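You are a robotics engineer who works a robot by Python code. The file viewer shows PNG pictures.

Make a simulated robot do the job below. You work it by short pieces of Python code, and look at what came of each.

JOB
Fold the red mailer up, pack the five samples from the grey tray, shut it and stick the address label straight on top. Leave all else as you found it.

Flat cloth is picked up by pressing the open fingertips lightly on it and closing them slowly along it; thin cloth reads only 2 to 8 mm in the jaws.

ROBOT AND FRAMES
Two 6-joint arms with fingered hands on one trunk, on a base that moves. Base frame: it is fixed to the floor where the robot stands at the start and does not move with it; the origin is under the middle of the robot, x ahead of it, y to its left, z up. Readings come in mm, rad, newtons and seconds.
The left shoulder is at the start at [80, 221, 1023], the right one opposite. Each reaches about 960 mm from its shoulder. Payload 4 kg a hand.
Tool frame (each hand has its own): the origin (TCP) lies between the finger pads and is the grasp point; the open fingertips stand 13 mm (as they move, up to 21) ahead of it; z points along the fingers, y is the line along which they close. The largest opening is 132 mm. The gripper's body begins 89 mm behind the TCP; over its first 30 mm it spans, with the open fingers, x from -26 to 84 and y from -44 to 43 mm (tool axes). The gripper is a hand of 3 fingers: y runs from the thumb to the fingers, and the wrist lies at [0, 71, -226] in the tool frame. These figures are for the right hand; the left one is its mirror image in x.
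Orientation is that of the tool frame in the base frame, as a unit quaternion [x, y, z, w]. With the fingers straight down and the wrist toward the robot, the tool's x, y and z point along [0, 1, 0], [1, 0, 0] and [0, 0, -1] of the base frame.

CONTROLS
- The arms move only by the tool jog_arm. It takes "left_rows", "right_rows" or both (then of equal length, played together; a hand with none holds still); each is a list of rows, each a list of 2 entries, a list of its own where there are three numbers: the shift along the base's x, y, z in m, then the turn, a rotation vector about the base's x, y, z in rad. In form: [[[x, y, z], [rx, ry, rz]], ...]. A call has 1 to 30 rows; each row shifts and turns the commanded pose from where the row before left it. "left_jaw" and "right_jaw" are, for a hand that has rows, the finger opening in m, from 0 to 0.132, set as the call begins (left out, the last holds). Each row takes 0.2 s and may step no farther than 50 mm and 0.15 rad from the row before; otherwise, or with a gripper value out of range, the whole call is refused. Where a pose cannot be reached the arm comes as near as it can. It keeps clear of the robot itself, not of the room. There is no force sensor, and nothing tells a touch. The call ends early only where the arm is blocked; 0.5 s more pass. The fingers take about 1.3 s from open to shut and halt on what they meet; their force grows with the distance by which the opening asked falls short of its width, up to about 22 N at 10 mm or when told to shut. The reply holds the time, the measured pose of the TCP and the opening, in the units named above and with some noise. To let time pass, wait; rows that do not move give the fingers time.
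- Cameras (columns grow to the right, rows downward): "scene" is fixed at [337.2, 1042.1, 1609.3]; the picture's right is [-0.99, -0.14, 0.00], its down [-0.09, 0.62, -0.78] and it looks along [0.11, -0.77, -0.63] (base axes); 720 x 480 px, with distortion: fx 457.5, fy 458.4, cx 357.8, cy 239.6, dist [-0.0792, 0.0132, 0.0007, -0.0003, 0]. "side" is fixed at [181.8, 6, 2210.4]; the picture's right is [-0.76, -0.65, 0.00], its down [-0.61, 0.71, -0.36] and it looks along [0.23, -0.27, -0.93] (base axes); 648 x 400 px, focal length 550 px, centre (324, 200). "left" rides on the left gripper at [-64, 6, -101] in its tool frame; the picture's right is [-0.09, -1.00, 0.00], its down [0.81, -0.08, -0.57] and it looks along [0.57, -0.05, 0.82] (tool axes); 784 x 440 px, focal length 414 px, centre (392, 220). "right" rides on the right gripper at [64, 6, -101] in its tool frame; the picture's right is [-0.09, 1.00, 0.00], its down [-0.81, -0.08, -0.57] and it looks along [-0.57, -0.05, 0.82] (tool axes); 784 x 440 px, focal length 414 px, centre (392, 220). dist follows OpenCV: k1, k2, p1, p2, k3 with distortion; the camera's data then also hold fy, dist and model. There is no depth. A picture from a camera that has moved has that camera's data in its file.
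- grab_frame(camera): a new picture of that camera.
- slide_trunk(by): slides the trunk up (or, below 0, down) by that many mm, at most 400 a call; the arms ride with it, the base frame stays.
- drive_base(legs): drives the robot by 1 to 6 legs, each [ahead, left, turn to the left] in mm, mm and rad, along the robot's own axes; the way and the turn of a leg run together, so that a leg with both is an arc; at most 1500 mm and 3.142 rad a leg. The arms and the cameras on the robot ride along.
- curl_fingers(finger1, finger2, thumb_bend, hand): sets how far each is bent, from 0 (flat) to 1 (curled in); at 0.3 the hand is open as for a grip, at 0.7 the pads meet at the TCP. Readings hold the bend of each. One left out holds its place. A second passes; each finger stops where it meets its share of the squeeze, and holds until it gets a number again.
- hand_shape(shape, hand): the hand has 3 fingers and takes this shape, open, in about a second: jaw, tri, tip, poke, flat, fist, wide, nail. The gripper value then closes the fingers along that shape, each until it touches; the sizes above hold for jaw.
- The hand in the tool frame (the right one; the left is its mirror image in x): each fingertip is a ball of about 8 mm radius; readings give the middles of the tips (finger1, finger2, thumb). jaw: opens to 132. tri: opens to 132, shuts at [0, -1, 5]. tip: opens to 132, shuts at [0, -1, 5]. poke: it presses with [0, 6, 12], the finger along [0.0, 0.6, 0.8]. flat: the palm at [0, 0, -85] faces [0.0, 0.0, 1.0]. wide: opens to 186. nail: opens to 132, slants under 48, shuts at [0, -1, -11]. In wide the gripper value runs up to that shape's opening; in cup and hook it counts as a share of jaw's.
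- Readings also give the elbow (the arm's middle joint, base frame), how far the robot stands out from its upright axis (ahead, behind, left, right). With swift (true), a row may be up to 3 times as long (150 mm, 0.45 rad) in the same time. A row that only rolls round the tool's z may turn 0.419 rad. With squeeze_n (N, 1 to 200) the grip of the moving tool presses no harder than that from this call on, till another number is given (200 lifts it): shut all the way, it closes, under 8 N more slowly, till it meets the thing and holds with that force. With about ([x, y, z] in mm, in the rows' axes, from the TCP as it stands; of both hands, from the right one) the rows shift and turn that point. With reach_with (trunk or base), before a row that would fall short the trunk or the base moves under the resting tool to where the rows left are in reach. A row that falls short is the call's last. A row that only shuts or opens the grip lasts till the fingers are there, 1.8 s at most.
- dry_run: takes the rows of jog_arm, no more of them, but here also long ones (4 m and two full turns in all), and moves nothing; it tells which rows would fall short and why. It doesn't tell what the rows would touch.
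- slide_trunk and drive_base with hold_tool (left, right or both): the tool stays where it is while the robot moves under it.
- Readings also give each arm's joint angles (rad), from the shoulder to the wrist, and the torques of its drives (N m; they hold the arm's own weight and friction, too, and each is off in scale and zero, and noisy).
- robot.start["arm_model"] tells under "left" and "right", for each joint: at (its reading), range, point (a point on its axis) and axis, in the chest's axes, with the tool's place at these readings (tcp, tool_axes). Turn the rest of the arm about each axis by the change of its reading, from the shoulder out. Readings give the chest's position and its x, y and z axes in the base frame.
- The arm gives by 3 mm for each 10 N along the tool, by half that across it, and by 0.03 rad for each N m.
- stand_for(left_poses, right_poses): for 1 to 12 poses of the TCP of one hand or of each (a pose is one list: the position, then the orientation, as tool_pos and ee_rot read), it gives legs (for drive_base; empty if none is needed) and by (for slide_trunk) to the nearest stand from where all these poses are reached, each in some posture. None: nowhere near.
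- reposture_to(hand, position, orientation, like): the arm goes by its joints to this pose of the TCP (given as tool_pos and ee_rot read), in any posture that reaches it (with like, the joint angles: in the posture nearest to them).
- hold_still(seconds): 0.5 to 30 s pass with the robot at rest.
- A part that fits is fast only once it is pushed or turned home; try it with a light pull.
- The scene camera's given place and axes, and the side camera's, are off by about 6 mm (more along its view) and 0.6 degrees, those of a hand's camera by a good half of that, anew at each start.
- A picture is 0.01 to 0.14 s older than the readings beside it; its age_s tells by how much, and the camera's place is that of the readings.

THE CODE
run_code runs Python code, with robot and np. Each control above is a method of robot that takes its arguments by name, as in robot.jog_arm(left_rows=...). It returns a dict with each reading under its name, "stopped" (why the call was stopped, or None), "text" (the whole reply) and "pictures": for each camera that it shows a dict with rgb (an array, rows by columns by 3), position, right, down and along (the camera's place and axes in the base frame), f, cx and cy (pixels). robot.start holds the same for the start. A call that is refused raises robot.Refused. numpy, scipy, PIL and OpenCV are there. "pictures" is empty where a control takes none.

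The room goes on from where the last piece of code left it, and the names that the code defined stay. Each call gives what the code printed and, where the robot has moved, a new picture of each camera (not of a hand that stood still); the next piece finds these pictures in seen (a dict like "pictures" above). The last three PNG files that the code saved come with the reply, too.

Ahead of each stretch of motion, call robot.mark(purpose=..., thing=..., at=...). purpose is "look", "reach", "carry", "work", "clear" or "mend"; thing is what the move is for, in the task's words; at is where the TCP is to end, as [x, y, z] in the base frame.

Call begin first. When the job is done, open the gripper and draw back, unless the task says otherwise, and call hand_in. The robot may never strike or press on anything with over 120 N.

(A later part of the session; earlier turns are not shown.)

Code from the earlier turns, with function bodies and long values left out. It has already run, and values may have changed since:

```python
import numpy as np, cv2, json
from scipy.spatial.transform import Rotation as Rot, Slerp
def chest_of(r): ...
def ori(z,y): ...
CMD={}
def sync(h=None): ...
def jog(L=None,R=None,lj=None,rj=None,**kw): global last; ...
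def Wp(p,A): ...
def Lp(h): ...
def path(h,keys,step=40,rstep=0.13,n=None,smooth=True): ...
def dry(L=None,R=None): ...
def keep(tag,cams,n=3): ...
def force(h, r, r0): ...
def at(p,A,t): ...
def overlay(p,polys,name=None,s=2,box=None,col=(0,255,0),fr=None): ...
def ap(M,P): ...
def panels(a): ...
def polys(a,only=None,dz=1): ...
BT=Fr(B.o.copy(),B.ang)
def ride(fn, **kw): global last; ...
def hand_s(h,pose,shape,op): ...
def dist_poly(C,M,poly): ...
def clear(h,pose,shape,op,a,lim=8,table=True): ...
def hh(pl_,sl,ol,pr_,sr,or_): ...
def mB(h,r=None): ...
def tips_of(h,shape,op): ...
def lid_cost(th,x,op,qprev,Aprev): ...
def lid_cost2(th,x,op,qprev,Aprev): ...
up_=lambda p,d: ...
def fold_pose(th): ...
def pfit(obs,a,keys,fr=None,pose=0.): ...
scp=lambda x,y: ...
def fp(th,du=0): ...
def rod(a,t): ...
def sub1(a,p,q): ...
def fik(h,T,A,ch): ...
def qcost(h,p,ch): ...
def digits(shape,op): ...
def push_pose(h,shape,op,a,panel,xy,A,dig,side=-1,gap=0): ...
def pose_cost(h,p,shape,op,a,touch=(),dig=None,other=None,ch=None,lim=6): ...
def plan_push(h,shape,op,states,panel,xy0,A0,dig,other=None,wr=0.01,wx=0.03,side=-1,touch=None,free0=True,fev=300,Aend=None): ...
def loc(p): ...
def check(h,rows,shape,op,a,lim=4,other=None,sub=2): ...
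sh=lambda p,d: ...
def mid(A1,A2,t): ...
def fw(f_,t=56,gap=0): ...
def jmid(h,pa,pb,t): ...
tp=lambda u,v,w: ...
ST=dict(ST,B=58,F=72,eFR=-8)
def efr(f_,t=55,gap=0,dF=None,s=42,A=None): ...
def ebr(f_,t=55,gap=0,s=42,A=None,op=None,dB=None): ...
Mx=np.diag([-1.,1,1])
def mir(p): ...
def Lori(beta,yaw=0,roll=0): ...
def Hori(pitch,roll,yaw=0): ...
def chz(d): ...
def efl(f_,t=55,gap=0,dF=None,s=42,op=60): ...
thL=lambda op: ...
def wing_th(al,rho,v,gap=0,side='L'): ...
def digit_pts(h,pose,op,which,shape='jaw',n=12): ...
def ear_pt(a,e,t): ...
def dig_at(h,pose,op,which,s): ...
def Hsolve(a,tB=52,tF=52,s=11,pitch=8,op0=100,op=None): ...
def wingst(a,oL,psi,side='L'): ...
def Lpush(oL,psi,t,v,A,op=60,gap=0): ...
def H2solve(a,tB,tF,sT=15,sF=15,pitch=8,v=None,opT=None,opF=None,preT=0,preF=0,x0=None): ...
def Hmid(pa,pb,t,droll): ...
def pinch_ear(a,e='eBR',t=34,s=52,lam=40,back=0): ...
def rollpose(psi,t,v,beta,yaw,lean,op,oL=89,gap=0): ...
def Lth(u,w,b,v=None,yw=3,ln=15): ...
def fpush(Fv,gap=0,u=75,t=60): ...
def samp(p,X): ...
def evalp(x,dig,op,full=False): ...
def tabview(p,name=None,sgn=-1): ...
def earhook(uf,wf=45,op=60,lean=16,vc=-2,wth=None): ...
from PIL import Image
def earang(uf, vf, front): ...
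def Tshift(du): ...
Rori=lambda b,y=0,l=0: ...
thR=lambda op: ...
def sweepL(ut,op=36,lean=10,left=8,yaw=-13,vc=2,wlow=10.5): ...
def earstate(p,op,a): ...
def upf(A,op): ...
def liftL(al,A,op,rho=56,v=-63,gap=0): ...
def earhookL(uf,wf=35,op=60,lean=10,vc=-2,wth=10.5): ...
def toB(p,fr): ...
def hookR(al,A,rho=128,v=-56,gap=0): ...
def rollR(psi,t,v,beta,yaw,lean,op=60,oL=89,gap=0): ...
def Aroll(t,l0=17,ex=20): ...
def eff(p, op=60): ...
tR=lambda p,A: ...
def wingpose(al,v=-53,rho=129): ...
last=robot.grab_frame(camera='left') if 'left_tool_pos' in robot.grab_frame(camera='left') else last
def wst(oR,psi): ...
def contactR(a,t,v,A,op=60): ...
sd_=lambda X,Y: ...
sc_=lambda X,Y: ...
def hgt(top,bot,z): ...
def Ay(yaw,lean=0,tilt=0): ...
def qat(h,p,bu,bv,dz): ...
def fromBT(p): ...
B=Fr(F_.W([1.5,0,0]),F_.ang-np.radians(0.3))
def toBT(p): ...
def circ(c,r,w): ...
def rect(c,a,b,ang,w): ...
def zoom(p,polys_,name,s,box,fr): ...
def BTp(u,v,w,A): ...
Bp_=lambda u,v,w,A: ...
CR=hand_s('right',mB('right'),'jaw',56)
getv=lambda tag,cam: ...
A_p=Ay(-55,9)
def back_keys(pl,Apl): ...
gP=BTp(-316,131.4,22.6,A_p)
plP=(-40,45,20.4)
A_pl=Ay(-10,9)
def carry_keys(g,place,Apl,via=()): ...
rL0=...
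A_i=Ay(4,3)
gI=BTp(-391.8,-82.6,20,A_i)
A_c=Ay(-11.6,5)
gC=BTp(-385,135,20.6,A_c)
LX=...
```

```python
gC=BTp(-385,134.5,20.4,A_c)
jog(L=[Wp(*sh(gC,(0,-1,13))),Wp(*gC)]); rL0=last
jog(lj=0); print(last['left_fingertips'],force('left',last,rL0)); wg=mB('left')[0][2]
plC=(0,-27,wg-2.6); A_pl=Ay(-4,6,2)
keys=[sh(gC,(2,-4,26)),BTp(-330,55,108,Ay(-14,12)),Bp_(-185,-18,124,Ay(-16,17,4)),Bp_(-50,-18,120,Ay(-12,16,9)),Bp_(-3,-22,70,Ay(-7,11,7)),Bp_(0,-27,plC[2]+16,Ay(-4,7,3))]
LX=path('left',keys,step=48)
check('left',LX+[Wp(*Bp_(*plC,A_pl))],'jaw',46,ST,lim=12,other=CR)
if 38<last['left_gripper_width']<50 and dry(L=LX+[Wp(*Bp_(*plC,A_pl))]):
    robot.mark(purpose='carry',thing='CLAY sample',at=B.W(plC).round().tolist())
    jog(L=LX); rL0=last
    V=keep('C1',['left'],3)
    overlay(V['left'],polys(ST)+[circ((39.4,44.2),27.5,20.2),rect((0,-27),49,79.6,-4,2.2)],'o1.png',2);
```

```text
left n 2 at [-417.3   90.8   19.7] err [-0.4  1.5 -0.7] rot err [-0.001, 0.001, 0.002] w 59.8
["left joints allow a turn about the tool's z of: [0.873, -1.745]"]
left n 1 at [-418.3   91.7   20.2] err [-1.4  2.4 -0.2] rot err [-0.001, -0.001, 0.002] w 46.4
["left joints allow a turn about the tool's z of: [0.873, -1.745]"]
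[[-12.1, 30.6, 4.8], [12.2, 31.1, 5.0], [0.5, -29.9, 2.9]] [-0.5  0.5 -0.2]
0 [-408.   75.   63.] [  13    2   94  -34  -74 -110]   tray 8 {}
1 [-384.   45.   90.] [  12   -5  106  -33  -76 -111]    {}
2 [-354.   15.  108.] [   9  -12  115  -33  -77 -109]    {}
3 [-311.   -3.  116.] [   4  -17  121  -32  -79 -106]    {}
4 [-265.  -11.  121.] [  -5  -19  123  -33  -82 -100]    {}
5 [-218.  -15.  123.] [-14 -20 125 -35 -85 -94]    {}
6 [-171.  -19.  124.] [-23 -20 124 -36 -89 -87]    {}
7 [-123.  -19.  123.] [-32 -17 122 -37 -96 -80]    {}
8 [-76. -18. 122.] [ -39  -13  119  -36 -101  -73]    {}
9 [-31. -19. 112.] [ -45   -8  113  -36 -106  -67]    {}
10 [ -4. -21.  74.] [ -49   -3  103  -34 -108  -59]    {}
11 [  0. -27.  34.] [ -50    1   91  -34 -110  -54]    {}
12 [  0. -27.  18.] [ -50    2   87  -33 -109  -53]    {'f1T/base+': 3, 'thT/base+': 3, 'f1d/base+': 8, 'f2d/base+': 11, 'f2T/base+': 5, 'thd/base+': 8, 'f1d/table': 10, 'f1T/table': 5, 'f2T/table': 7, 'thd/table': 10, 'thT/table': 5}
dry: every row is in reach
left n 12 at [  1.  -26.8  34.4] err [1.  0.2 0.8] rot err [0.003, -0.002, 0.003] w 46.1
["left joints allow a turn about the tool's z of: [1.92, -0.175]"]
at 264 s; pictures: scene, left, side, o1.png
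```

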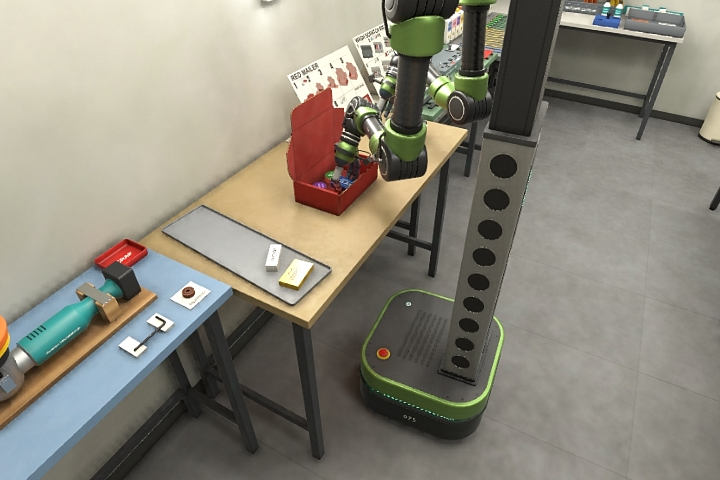

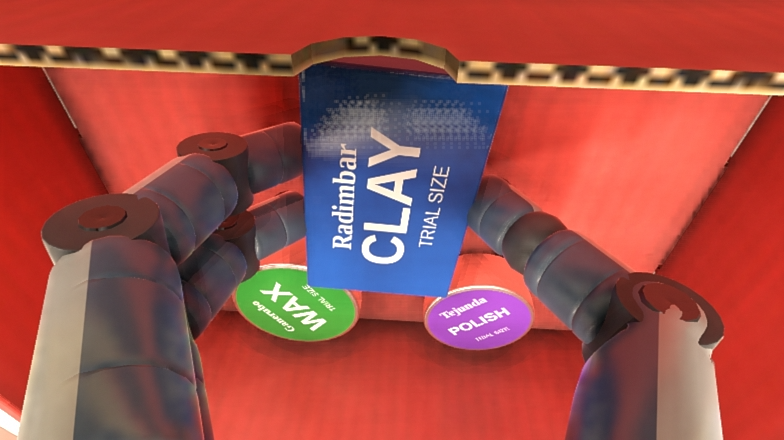

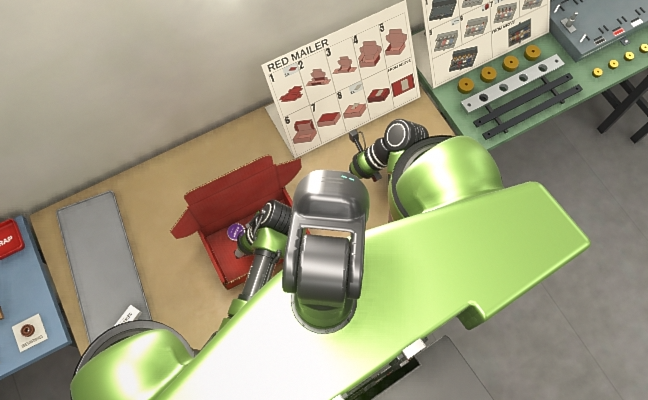

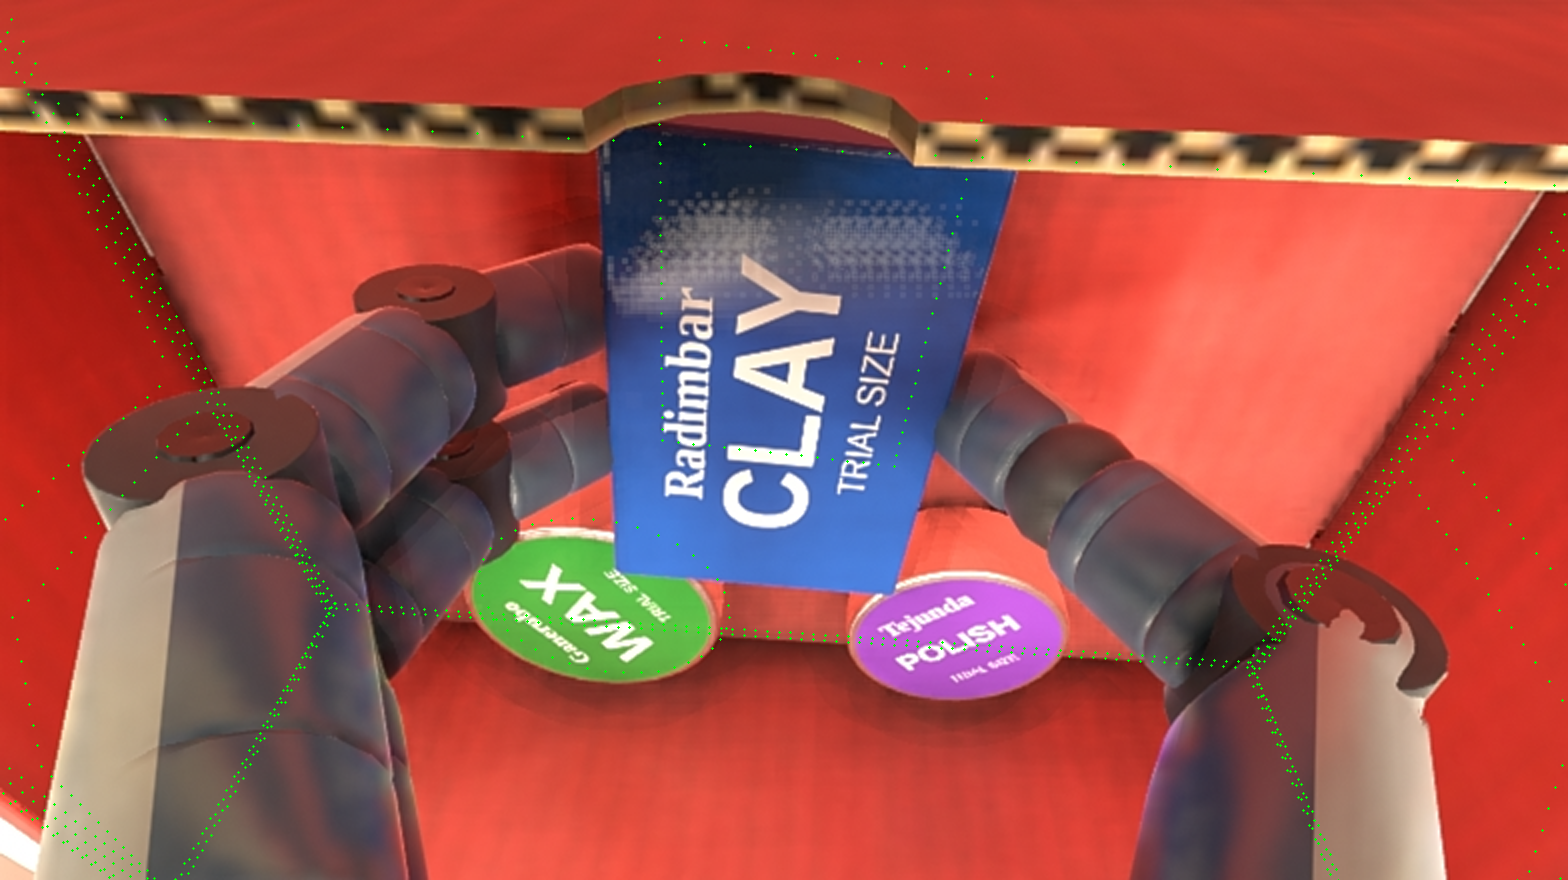

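```python
jog(L=[Wp(*Bp_(-0.5,-27,24,A_pl)),Wp(*Bp_(-0.5,-27,17.6,A_pl))]); print(force('left',last,rL0))
LX=[CMD['left']]+path('left',[Bp_(-1,-26,42,Ay(-5,8,4)),Bp_(-8,-24,82,Ay(-7,13,7)),Bp_(-55,-26,112,Ay(-6,16,7)),Bp_(-170,-50,118,Ay(-2,15,2))],step=48)
check('left',LX,'jaw',60,ST,lim=8,other=CR)
if dry(L=LX):
    robot.mark(purpose='reach',thing='WIPES sample',at=Wp(*gI)[0].round().tolist())
    jog(L=LX,lj=60)
    ride(robot.drive_base,legs=[[-165,-42,0]],hold_tool='both'); sync(); ch=chest_of(last)
    print(BT.L(np.r_[last['robot x, y, heading'][:2],800]),mB('left')[0],mB('right')[0])
    LX=path('left',[BTp(-330,-76,98,Ay(2,8)),BTp(-391.8,-82.6,52,A_i)],step=48)
    if dry(L=LX+[Wp(*gI)]):
        jog(L=LX,lj=102)
        V=keep('I0',['left','scene','side'],3)
        zoom(V['left'],[rect((-391.8,-82.6),90.6,54,4,19),rect((-391.8,-82.6),90.6,54,4,5),rect((-364.2,2.4),86.5,30.4,24,25.6)],'o1.png',2,None,BT)
```

```text
left n 2 at [ -0.6 -26.8  17.3] err [-0.1  0.2 -0.3] rot err [-0.004, 0.001, 0.001] w 46.1
["left joints allow a turn about the tool's z of: [1.92, -0.175]"]
[-0.1 -0.7 -0.9]
0 [ -1. -27.  18.] [ -50    2   87  -33 -108  -53]    {'f1T/base+': 3, 'f2T/base+': 6, 'thT/base+': 2, 'f1T/table': 5, 'f2T/table': 8, 'thT/table': 4}
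1 [ -2. -25.  57.] [ -49   -2   98  -34 -109  -56]    {}
2 [-17. -24.  93.] [ -48   -6  108  -36 -109  -60]    {}
3 [-52. -26. 112.] [ -45  -10  114  -37 -107  -63]    {}
4 [-92. -32. 116.] [ -40  -14  118  -39 -107  -66]    {}
5 [-131.  -40.  117.] [ -36  -17  121  -40 -105  -68]    {}
6 [-170.  -50.  118.] [ -30  -20  123  -41 -103  -72]    {}
dry: every row is in reach
left n 7 at [-169.9  -50.2  116.8] err [ 0.1 -0.2 -1.2] rot err [-0.002, -0.003, 0.001] w 60.8
["left joints allow a turn about the tool's z of: [1.571, -0.349]"]
stopped None [ 48.1  -59.5   -0.28] [('left', array([-1.8,  1.8, -2.2])), ('right', array([-1.3, -1. , -0.2]))]
[  42.9  -554.33   -0.41] [-171.76  -48.18  115.79] [295.44   6.48 139.79]
dry: every row is in reach
left n 6 at [-403.  -128.4   53.5] err [ 0.4 -0.9  1.5] rot err [0.004, 0.001, -0.001] w 101.6
["left joints allow a turn about the tool's z of: [1.047, -1.047]"]
at 273 s; pictures: scene, left, side, o1.png
```

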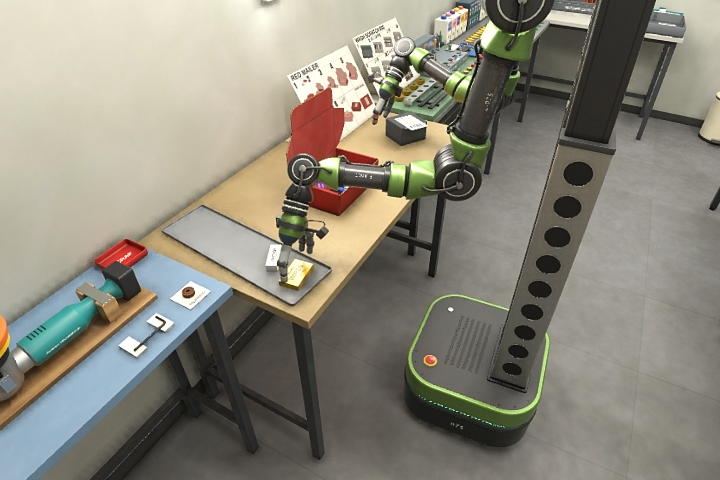

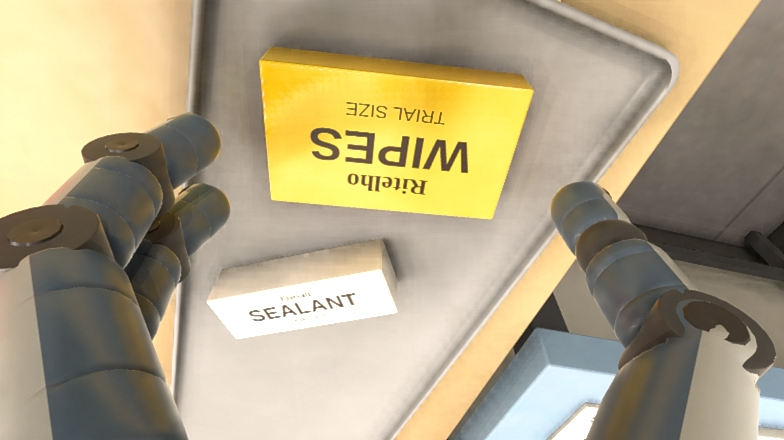

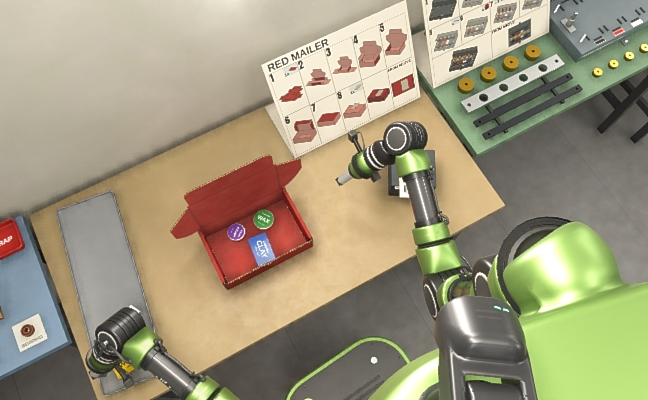

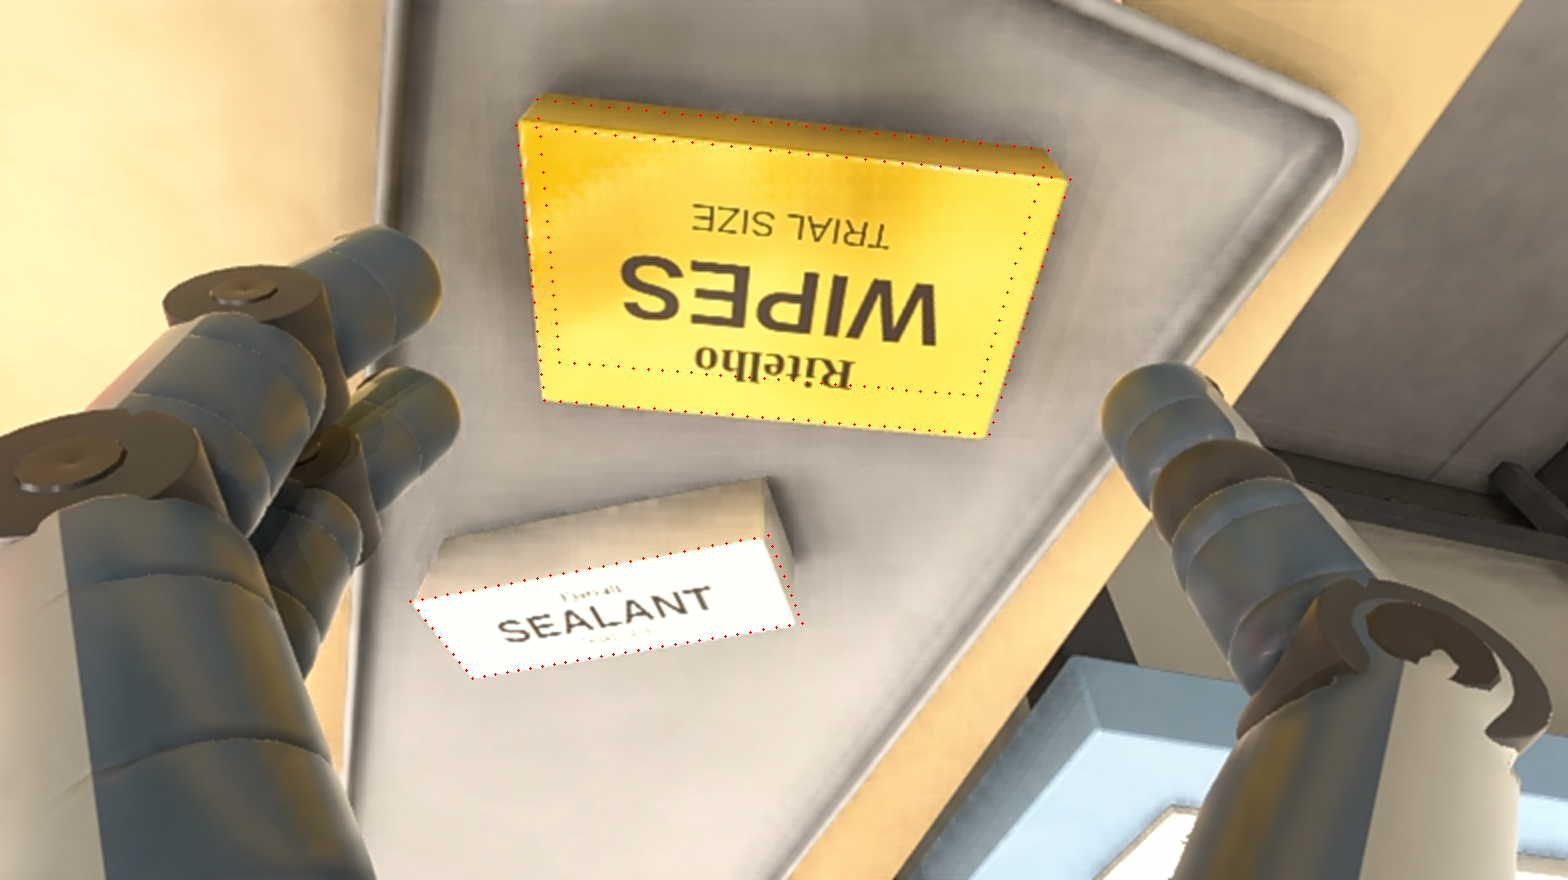

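```python
gI=BTp(-391.8,-82.4,19.2,A_i)
jog(L=[Wp(*sh(gI,(0,0,14))),Wp(*gI)]); rL0=last
jog(lj=0); print(last['left_fingertips'],force('left',last,rL0)); wg=mB('left')[0][2]
plI=(-1,-28,wg+12.4); A_pl=Ay(-2,4,0)
keys=[sh(gI,(3,0,28)),BTp(-320,-72,105,Ay(-2,10)),Bp_(-175,-45,124,Ay(-5,13,3)),Bp_(-50,-28,122,Ay(-5,12,5)),Bp_(-3,-27,82,Ay(-3,8,3)),Bp_(-1,-28,plI[2]+14,Ay(-2,5,1))]
LX=path('left',keys,step=48); CR=hand_s('right',mB('right'),'jaw',56)
check('left',LX+[Wp(*Bp_(*plI,A_pl))],'jaw',90,ST,lim=12,other=CR)
if 80<last['left_gripper_width']<92 and dry(L=LX+[Wp(*Bp_(*plI,A_pl))]):
    robot.mark(purpose='carry',thing='WIPES sample',at=B.W(plI).round().tolist())
    jog(L=LX); rL0=last
    V=keep('I1',['left'],3)
```

```text
left n 2 at [-404.6 -129.1   21.3] err [-1.2 -1.9  2.1] rot err [0.003, 0.003, -0.001] w 101.6
["left joints allow a turn about the tool's z of: [1.047, -1.222]"]
left n 1 at [-404.3 -128.9   20.8] err [-0.9 -1.6  1.6] rot err [0.003, 0.003, -0.003] w 81.0
["left joints allow a turn about the tool's z of: [1.047, -1.222]"]
[[-12.0, 49.9, 5.2], [11.8, 49.9, 4.5], [0.0, -50.2, 3.7]] [ 0.7 -0.2  1.5]
0 [-392. -126.   64.] [  19    2   94  -37  -81 -104]   tray 10 {}
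1 [-357. -118.   94.] [  14   -1  102  -37  -83 -103]    {}
2 [-315. -103.  109.] [   8   -2  106  -37  -85 -101]    {}
3 [-272.  -85.  117.] [  2  -1 106 -37 -88 -98]    {}
4 [-228.  -67.  122.] [ -4   0 105 -37 -91 -95]    {}
5 [-184.  -49.  124.] [-10   2 103 -37 -92 -92]    {}
6 [-139.  -35.  124.] [-15   5 100 -38 -95 -88]    {}
7 [-92. -30. 123.] [-21   8  97 -38 -98 -83]    {}
8 [-45. -28. 121.] [ -27   10   93  -38 -101  -79]    {}
9 [ -8. -27.  93.] [ -31   15   83  -38 -102  -72]    {}
10 [ -1. -28.  47.] [ -32   19   69  -38 -100  -66]    {}
11 [ -1. -28.  33.] [-32  20  65 -38 -99 -65]    {}
dry: every row is in reach
left n 11 at [  1.1 -30.3  47.1] err [ 2.1 -2.3 -0.1] rot err [0.005, -0.002, -0.002] w 80.7
["left joints allow a turn about the tool's z of: [1.745, -0.524]"]
at 279 s; pictures: scene, left, side
```

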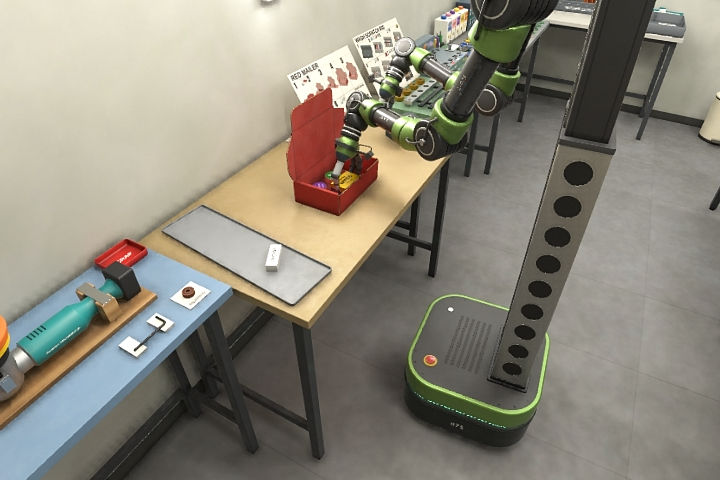

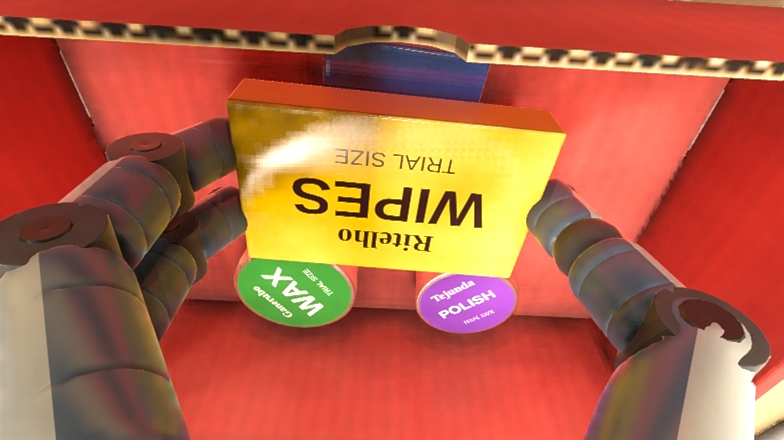

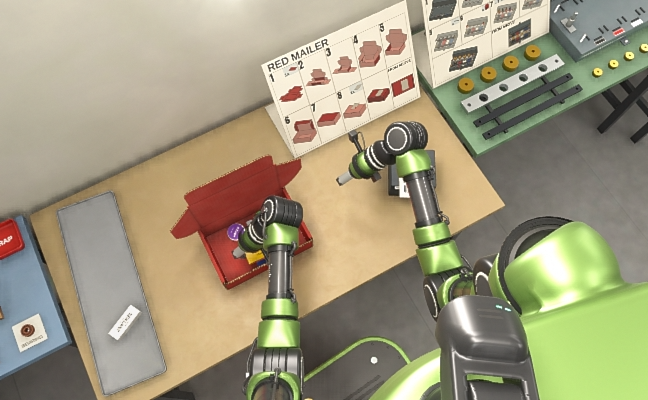

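```python
jog(L=[Wp(*Bp_(-2.5,-26,39,A_pl)),Wp(*Bp_(-2.5,-26,33.2,A_pl))]); print(force('left',last,rL0))
A_s=Ay(24,3); gS=BTp(-363.8,2.4,23,A_s)
LX=[CMD['left']]+path('left',[Bp_(-3,-26,56,Ay(-2,6,1)),Bp_(-12,-26,92,Ay(-2,10,4)),Bp_(-60,-28,116,Ay(1,13,6)),Bp_(-180,-36,118,Ay(10,13,4)),BTp(-315,-8,98,Ay(19,7,1)),BTp(-363.8,2.4,56,A_s)],step=48)
check('left',LX,'jaw',98,ST,lim=8,other=CR)
if dry(L=LX+[Wp(*gS)]):
    robot.mark(purpose='reach',thing='SEALANT sample',at=Wp(*gS)[0].round().tolist())
    jog(L=LX,lj=96)
    V=keep('S1',['left','scene','side'],3)
    zoom(V['left'],[rect((-363.8,2.4),86.5,30.4,24,25.6),rect((-363.8,2.4),86.5,30.4,24,5)],'o1.png',2,None,BT)
```

```text
left n 2 at [ -3.  -28.1  36. ] err [-0.5 -2.1  2.8] rot err [0.002, -0.001, -0.002] w 80.4
["left joints allow a turn about the tool's z of: [1.745, -0.698]"]
[-0.1  0.6 -3.4]
0 [ -2. -26.  33.] [-32  20  65 -38 -99 -65]    {}
1 [ -7. -26.  79.] [ -31   16   80  -38 -102  -69]    {}
2 [-37. -27. 110.] [ -28   11   91  -37 -103  -73]    {}
3 [-82. -29. 117.] [ -22    9   95  -37 -102  -75]    {}
4 [-128.  -32.  118.] [ -17    7   97  -38 -101  -77]    {}
5 [-173.  -36.  118.] [ -12    6   98  -39 -100  -79]    {}
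6 [-219.  -39.  116.] [  -6    7   97  -39 -100  -81]    {}
7 [-265.  -43.  112.] [   0    8   94  -39 -100  -82]    {}
8 [-310.  -46.  104.] [  5  11  90 -40 -99 -83]    {}
9 [-353.  -45.   89.] [ 10  15  82 -40 -98 -83]    {}
10 [-383.  -40.   56.] [ 13  20  69 -40 -94 -79]   tray 2 {}
dry: every row is in reach
left n 11 at [-384.6  -41.    57.4] err [-1.1 -0.8  1.4] rot err [0.001, 0.006, 0.0] w 95.1
["left joints allow a turn about the tool's z of: [1.396, -0.873]"]
at 283 s; pictures: scene, left, side, o1.png
```

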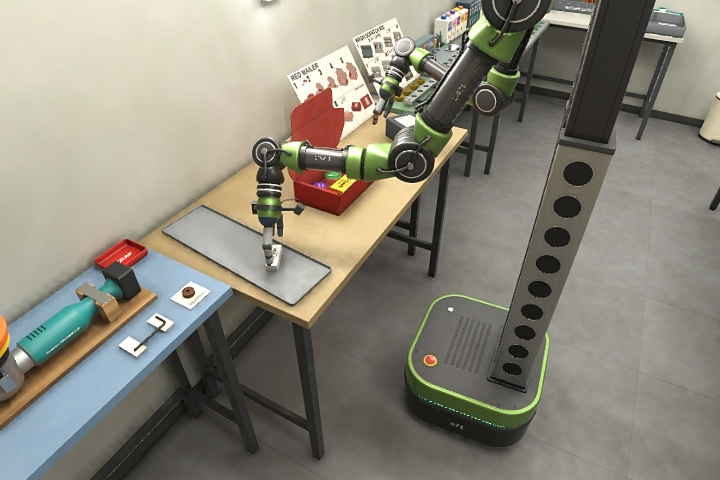

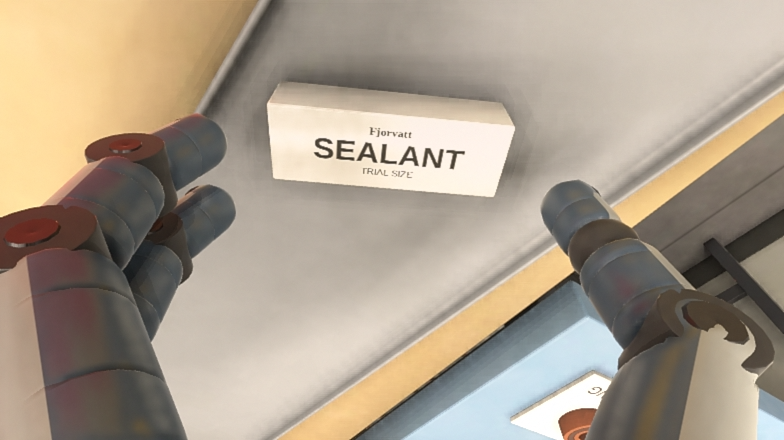

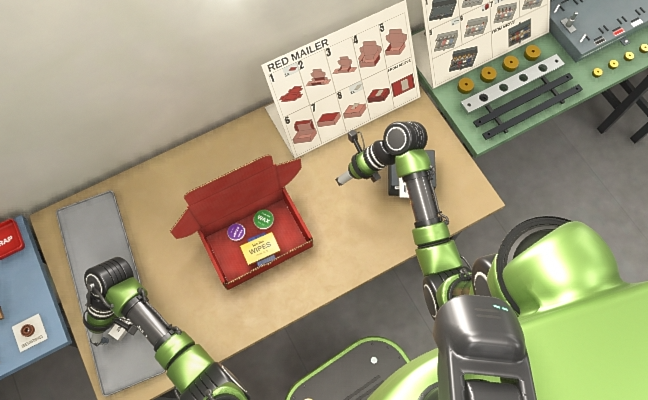

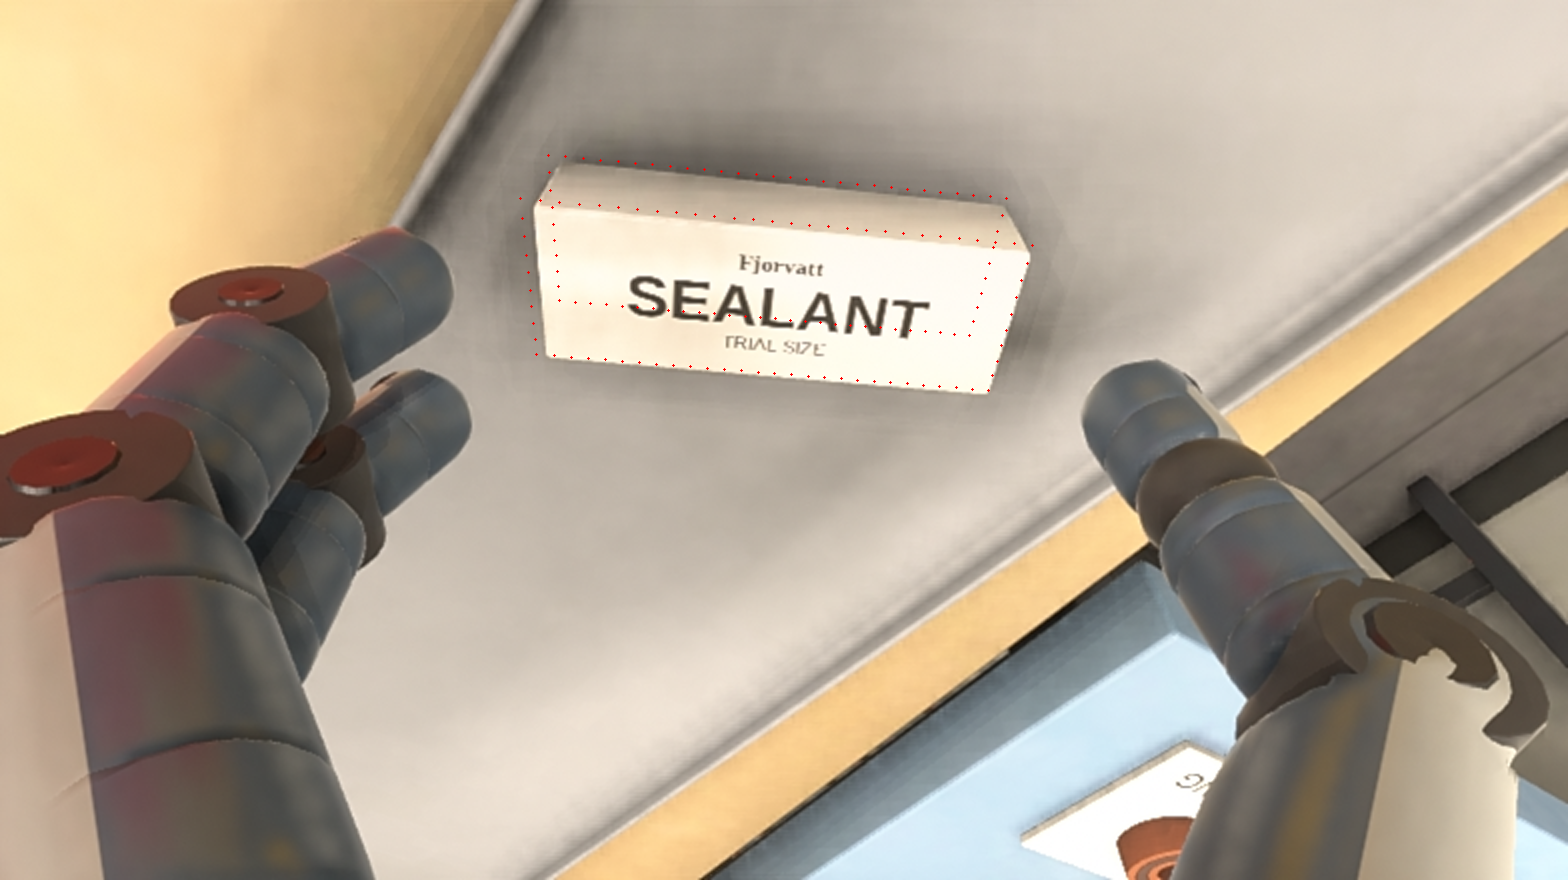

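```python
A_s=Ay(24,6); gS=BTp(-364,3.2,22.4,A_s)
jog(L=[Wp(*BTp(-364,3.2,36,A_s)),Wp(*gS)]); rL0=last
jog(lj=0); print(last['left_fingertips'],force('left',last,rL0)); wg=mB('left')[0][2]
plS=(0,40,wg+15.6); A_pl=Ay(-7,8,0)
keys=[sh(gS,(3,0,28)),BTp(-305,-8,105,Ay(16,11)),Bp_(-175,-30,124,Ay(2,15,3)),Bp_(-50,0,122,Ay(-7,14,5)),Bp_(-3,28,88,Ay(-7,11,3)),Bp_(0,40,plS[2]+14,Ay(-7,9,1))]
LX=path('left',keys,step=48)
check('left',LX+[Wp(*Bp_(*plS,A_pl))],'jaw',86,ST,lim=12,other=CR)
V=keep('S2',['left'],1); Image.fromarray(V['left']['rgb']).save('c1.png')
if 73<last['left_gripper_width']<87 and dry(L=LX+[Wp(*Bp_(*plS,A_pl))]):
    robot.mark(purpose='carry',thing='SEALANT sample',at=B.W(plS).round().tolist())
    jog(L=LX); rL0=last
    V=keep('S3',['left'],3)
```

```text
left n 2 at [-383.5  -40.8   22.8] err [ 0.2 -1.3  0.4] rot err [-0.002, 0.002, 0.005] w 95.2
["left joints allow a turn about the tool's z of: [1.396, -4.538]"]
left n 1 at [-383.9  -40.9   22.3] err [-0.2 -1.5 -0.1] rot err [-0.004, 0.003, 0.003] w 79.2
["left joints allow a turn about the tool's z of: [1.396, -4.538]"]
[[-11.2, 49.5, 5.2], [11.6, 49.0, 4.7], [-0.5, -46.6, 4.1]] [-0.9  0.2  3.1]
0 [-374.  -40.   66.] [ 11  16  77 -41 -93 -79]   tray 13 {}
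1 [-341.  -44.   97.] [  8  11  88 -41 -96 -82]    {}
2 [-301.  -45.  111.] [  3   8  94 -41 -96 -84]    {}
3 [-256.  -41.  118.] [ -2   6  98 -40 -96 -85]    {}
4 [-212.  -36.  123.] [ -7   5 100 -39 -96 -84]    {}
5 [-167.  -28.  124.] [-13   5 100 -39 -95 -84]    {}
6 [-123.  -20.  124.] [-18   7  98 -38 -96 -82]    {}
7 [-79.  -9. 123.] [-22  10  94 -38 -97 -80]    {}
8 [-37.   6. 119.] [-26  14  88 -38 -97 -79]    {}
9 [-6. 25. 94.] [-29  20  75 -38 -95 -73]    {}
10 [ 0. 40. 52.] [-30  26  59 -40 -90 -68]    {}
11 [-0. 40. 38.] [-30  28  53 -40 -89 -66]    {}
dry: every row is in reach
left n 11 at [-0.1 39.9 51.9] err [-0.1 -0.1 -0. ] rot err [0.004, 0.004, 0.004] w 78.0
["left joints allow a turn about the tool's z of: [1.571, -4.363]"]
at 289 s; pictures: scene, left, side, c1.png
```

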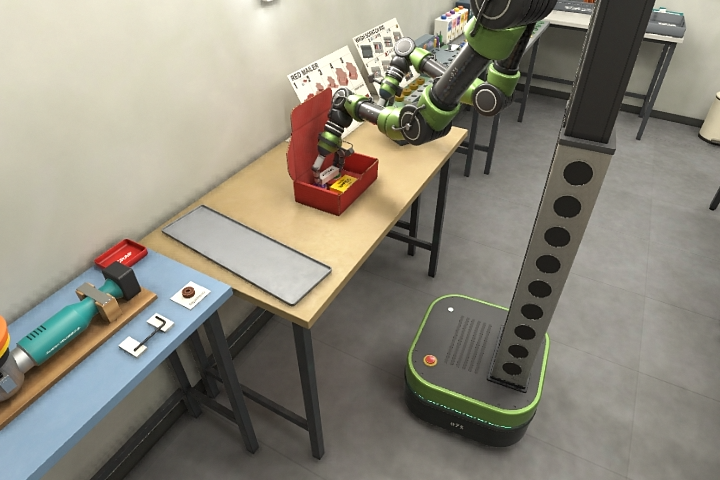

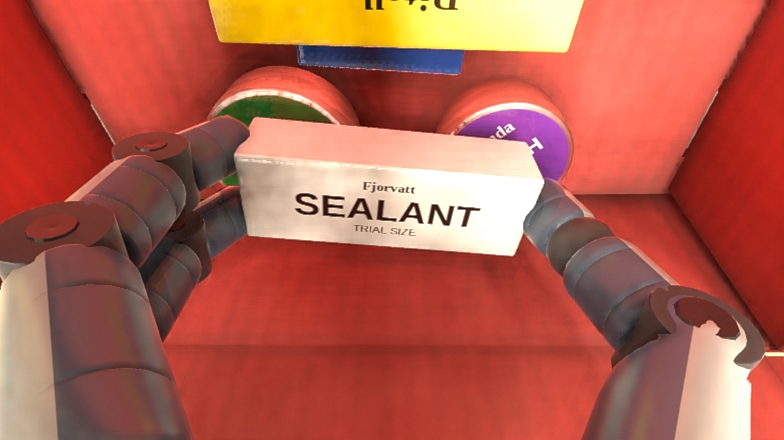

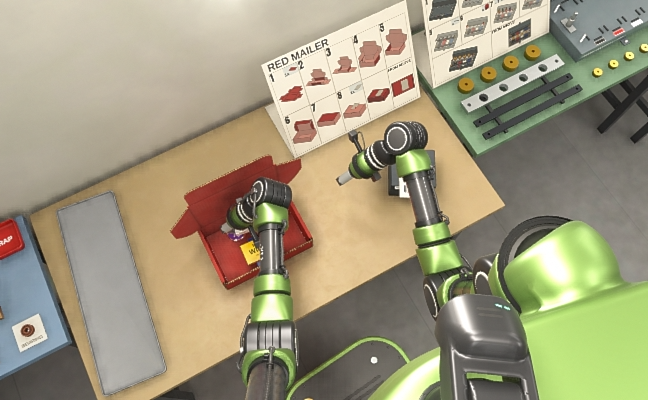

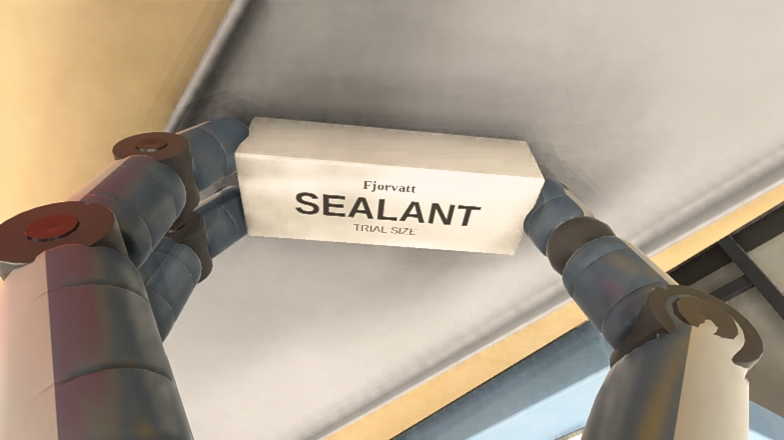

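```python
ch=chest_of(last); ST.update(tuck=0,dR=0,dL=22,lid=1.3,B=89.5)
def Aside(eta,e,rho,side='R'):
    et,ee,r_=np.radians([eta,e,rho]); z=np.array([-np.cos(ee)*np.cos(et),np.cos(ee)*np.sin(et),-np.sin(ee)])
    h=np.array([np.sin(et),np.cos(et),0]); dn=np.cross(z,h); dn*=np.sign(-dn[2]); A=ori(z,dn*np.cos(r_)+h*np.sin(r_))
    return A if side=='R' else Mx@A@Mx
def mind(h,p,op,a,dig,pans):
    C,Rr,N=hand_s(h,p,'jaw',op); ii=[i for i,k in enumerate(N) if k[:len(dig)]==dig]; Pn=panels(a)
    return min((dist_poly(C[ii],*Pn[k])[0]-Rr[ii]).min() for k in pans)-1.1
def ppt(a,k,u,t,off):
    M=panels(a)[k][0]; sx=np.sign(M[0,0]); return ap(M,[(u*sx,t)])[0]+M[:3,2]*off
OPT=44
def tuckpose(tau,eta,e,r=52,ut=84,gap=0,gapf=0):
    a=dict(ST,tuck=tau); n=panels(a)['tuck'][0][:3,2]
    for rho in np.arange(-60,70,0.5):
        A=Aside(eta,e,rho); p=at(ppt(a,'tuck',ut,r,-9.1-gap),A,thR(OPT))
        p=sh(p,n*(mind('right',p,OPT,a,'th',['tuck'])-gap))
        if mind('right',p,OPT,a,'f',['lid','dR'])<=gapf: return p,rho,a
TK=[]
for tau,eta,e,g in ((0,8,15,7),(0,8,15,0),(14,10,16,0),(30,13,17,0),(46,16,19,0),(62,20,21,0),(78,24,23,0),(94,28,25,0)):
    p,rho,a=tuckpose(tau,eta,e,gap=g,gapf=g); TK.append(p)
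    print(tau,rho,p[0].round(),[(p[0]+p[1]@t).round().tolist() for t in tips_of('right','jaw',OPT)],qcost('right',p,ch)[1].round(),clear('right',p,'jaw',OPT,a,lim=8))
def flap_pt(a,side,x,y):
    sg=1 if side=='R' else -1; return ap(panels(a)['d'+side][0],[(-sg*x,y)])[0]
def flappose(side,phi,th_,eta,e,flip=False,x=108,y=42):
    a=dict(ST,lid=th_,tuck=46,**{'d'+side:phi}); A=Aside(eta,e,-90 if flip else 90,side)
    return at(flap_pt(a,side,x,y),A,[0,0,4]),a
for side,h,fl,p0 in (('R','right',False,0),('L','left',False,22),('L','left',True,22)):
    print(side,fl)
    for phi,th_,eta,e in ((p0,1,30+p0*.7,33),(45,1,58,30),(90,1,75,25),(90,25,75,18),(90,50,75,10)):
        p,a=flappose(side,phi,th_,eta,e,fl); print('  ',phi,th_,p[0].round(),qcost(h,p,ch)[1].round(),{k:v for k,v in clear(h,p,'jaw',3,a,lim=12).items() if not (k[2] in 'Td' and k[4]=='d')})
```

```text
0 -41.5 [ 91.  72. 262.] [[93.0, 61.0, 232.0], [86.0, 44.0, 247.0], [84.0, 94.0, 284.0]] [  9.  10.  81. 107. -60. 124.] {'f1T/lid+': 8, 'f1T/tuck+': 8}
0 -27.0 [ 93.  72. 258.] [[96.0, 68.0, 225.0], [90.0, 47.0, 236.0], [84.0, 87.0, 284.0]] [ 10.  13.  76. 113. -71. 108.] {'f1d/lid+': 3, 'f1T/lid+': 1, 'f1d/tuck+': 5, 'f1T/tuck+': 2, 'thm/tuck-': 4, 'thd/tuck-': 1, 'thT/tuck-': 1, 'f1m/dR+': 8, 'f1d/dR+': 6}
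14 -14.0 [ 95.  65. 256.] [[100.0, 68.0, 224.0], [94.0, 46.0, 230.0], [84.0, 74.0, 284.0]] [ 11.  13.  75. 114. -77.  97.] {'f1d/lid+': 2, 'f1T/lid+': 1, 'f1d/tuck+': 5, 'f1T/tuck+': 3, 'thm/tuck-': 5, 'thd/tuck-': 2, 'thT/tuck-': 1, 'f1m/dR+': 6, 'f1d/dR+': 4, 'f1T/dR+': 8}
30 0.5 [ 97.  57. 253.] [[103.0, 68.0, 223.0], [98.0, 45.0, 222.0], [84.0, 60.0, 281.0]] [ 11.  12.  75. 113. -84.  84.] {'f1d/lid+': 2, 'f1T/lid+': 1, 'f1d/tuck+': 6, 'f1T/tuck+': 4, 'thm/tuck-': 7, 'thd/tuck-': 2, 'thT/tuck-': 1, 'f1m/dR+': 5, 'f1d/dR+': 2, 'f1T/dR+': 5}
46 14.5 [ 99.  50. 247.] [[108.0, 68.0, 221.0], [104.0, 45.0, 215.0], [84.0, 47.0, 274.0]] [ 12.  12.  77. 110. -90.  74.] {'f1d/lid+': 2, 'f1T/lid+': 1, 'f1d/tuck+': 8, 'f1T/tuck+': 5, 'thd/tuck-': 3, 'thT/tuck-': 1, 'f1m/dR+': 4, 'f1d/dR+': 2, 'f1T/dR+': 2}
62 28.5 [102.  45. 240.] [[113.0, 68.0, 219.0], [110.0, 47.0, 208.0], [84.0, 36.0, 264.0]] [ 12.  11.  79. 105. -95.  64.] {'f1d/lid+': 3, 'f1T/lid+': 1, 'f1T/tuck+': 7, 'thd/tuck-': 4, 'thT/tuck-': 1, 'f1m/dR+': 4, 'f1d/dR+': 1, 'f1T/dR+': 1}
78 41.5 [104.  42. 232.] [[117.0, 68.0, 216.0], [115.0, 49.0, 202.0], [84.0, 29.0, 251.0]] [ 12.  10.  82.  99. -97.  55.] {'f1d/lid+': 6, 'f1T/lid+': 2, 'thd/tuck-': 4, 'thT/tuck-': 1, 'f1m/dR+': 4, 'f1d/dR+': 1, 'f1T/dR+': 1}
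94 50.5 [106.  41. 221.] [[120.0, 68.0, 210.0], [120.0, 51.0, 193.0], [84.0, 25.0, 237.0]] [ 12.   9.  84.  93. -98.  49.] {'f1T/lid+': 4, 'thd/tuck-': 5, 'thT/tuck-': 1, 'f1m/dR+': 4, 'f1d/dR+': 1, 'f1T/dR+': 1}
R False
   0 1 [158.  77. 186.] [  14.   19.   76.   65. -113.   17.] {'f1m/dR-': 4, 'f2m/dR-': 3}
   45 1 [145.  46. 186.] [  9.  -2. 100.  66. -84.  32.] {'f1m/dR-': 10, 'f2m/dR-': 8}
   90 1 [114.  33. 185.] [ -3. -11. 106.  62. -54.  39.] {'thm/dR+': 9}
   90 25 [114.  -7. 158.] [ -5. -18. 103.  75. -47.  18.] {'thm/dR+': 9}
   90 50 [114. -33. 115.] [ -6. -19.  91.  98. -44. -11.] {'thm/dR+': 9}
L False
   22 1 [-154.   61.  186.] [  16.   19.   75.   65. -111.   18.] {'f1m/dL-': 7, 'f2m/dL-': 5}
   45 1 [-145.   46.  186.] [ 15.   9.  88.  68. -98.  24.] {'f1m/dL-': 10, 'f2m/dL-': 8}
   90 1 [-114.   33.  185.] [  7.  -4.  99.  68. -74.  29.] {'thm/dL+': 9}
   90 25 [-114.   -7.  158.] [ 10. -10.  97.  77. -71.  13.] {'thm/dL+': 9}
   90 50 [-114.  -33.  115.] [ 12. -12.  85.  87. -72.  -8.] {'thm/dL+': 9}
L True
   22 1 [-154.   61.  186.] [   7.   -0.  100.   18.  -37. -133.] {'thm/dL-': 6}
   45 1 [-145.   46.  186.] [ -0.  -7. 105. -12. -32. -98.] {'thm/dL-': 10}
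   90 1 [-114.   33.  185.] [-16. -10. 105. -56. -45. -46.] {'f1m/dL+': 7, 'f2m/dL+': 8}
   90 25 [-114.   -7.  158.] [-17. -17. 102. -74. -39. -22.] {'f1m/dL+': 7, 'f2m/dL+': 8}
   90 50 [-114.  -33.  115.] [ -19.  -18.   90. -100.  -39.   12.] {'f1m/dL+': 6, 'f2m/dL+': 8}
at 289 s; pictures: none, as the robot has not moved
```

```python
TKs=[(0,8,15,7),(0,8,15,0),(12,10,16,0),(25,12,17,0),(38,14,18,0),(51,16,19,0),(64,19,20,0),(77,22,22,0),(88,25,23,0),(97,27,24,0)]
TK=[tuckpose(tau,eta,e,ut=76,gap=g,gapf=g) for tau,eta,e,g in TKs]
print([t[1] for t in TK],[round(float(np.linalg.norm(Rot.from_matrix(b[0][1]@a[0][1].T).as_rotvec())),2) for a,b in zip(TK[:-1],TK[1:])])
tk0=TK[0][0]; pR=Lp('right'); print(pR[0])
preT=sh(tk0,(62,-6,10))
RX=path('right',[(np.array([245,35,215.]),mid(pR[1],tk0[1],.6)),preT],step=45,rstep=0.145)
check('right',RX,'jaw',44,ST,lim=12); dry(R=RX+[Wp(*tk0)]+[Wp(*t[0]) for t in TK[1:]])
holdW=Bp_(-120.5,-12,40,Ay(0,16))
CMDk=CMD['left']; CMD['left']=Wp(*Bp_(*plS,A_pl))
LX=[CMD['left']]+path('left',[Bp_(-1,38,62,Ay(-7,10,1)),Bp_(-25,20,98,Ay(-5,14,3)),Bp_(-100,-8,108,Ay(-1,16,2)),sh(holdW,(0,0,42)),holdW],step=40)
check('left',LX,'jaw',60,ST,lim=12); CMD['left']=CMDk
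print(len(LX),len(RX),[hh(holdW,'jaw',8,t[0],'jaw',44)[0] for t in TK],[clear('left',holdW,'jaw',8,t[2],lim=30).get('wrist/tuck+') for t in TK])
```

```text
[np.float64(-41.5), np.float64(-27.0), np.float64(-16.0), np.float64(-4.0), np.float64(7.5), np.float64(18.5), np.float64(29.0), np.float64(39.0), np.float64(46.0), np.float64(50.0)] [0.25, 0.19, 0.2, 0.19, 0.18, 0.17, 0.17, 0.11, 0.07]
[295.44   6.48 139.79]
0 [292.  10. 151.] [  20    7  100   50 -103   83]    {}
1 [287.  14. 162.] [  22    9   97   57 -104   88]    {}
2 [280.  18. 173.] [  23   11   95   62 -103   94]    {}
3 [273.  21. 183.] [  24   13   92   68 -102   99]    {}
4 [265.  26. 194.] [  25   14   90   73 -100  103]    {}
5 [256.  30. 203.] [ 26  14  87  78 -98 108]    {}
6 [247.  34. 213.] [ 26  15  85  83 -95 112]    {}
7 [233.  40. 225.] [ 26  14  84  88 -91 116]    {}
8 [215.  46. 238.] [ 24  14  83  92 -86 120]    {}
9 [194.  53. 250.] [ 22  13  83  97 -80 124]    {}
10 [170.  59. 261.] [ 20  12  83 101 -74 126]    {}
11 [145.  66. 272.] [ 16  10  83 105 -67 128]    {}
dry: right hand would fall short: row 18, 19, 20, 21, 22 (row 18: the arm would meet the other arm; short by 2.0 mm and 0.052 rad; the last pose is in reach with the trunk moved by 50.0 mm; with reach_with the robot looks for a place from which the rows are in reach)
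right fingertips at the last pose, as now bent (base frame): [[617.0, -331.0, 1004.0], [601.0, -325.0, 986.0], [586.0, -274.0, 1038.0]]
0 [-0. 40. 38.] [-30  28  54 -40 -89 -66]    {}
1 [-5. 34. 75.] [-29  22  69 -40 -93 -70]    {}
2 [-29.  18.  99.] [-27  16  81 -39 -95 -73]    {}
3 [-64.   5. 105.] [-24  12  87 -40 -96 -75]    {}
4 [-101.   -8.  108.] [-21   9  92 -41 -95 -76]    {}
5 [-120.  -12.   79.] [-20   8  88 -42 -92 -73]    {}
6 [-120.  -12.   40.] [-20   8  82 -42 -87 -69]    {}
7 12 [108, 115, 116, 120, 114, 106, 100, 97, 95, 93] [None, None, None, None, None, None, None, 28, None, None]
at 289 s; pictures: scene, side
```

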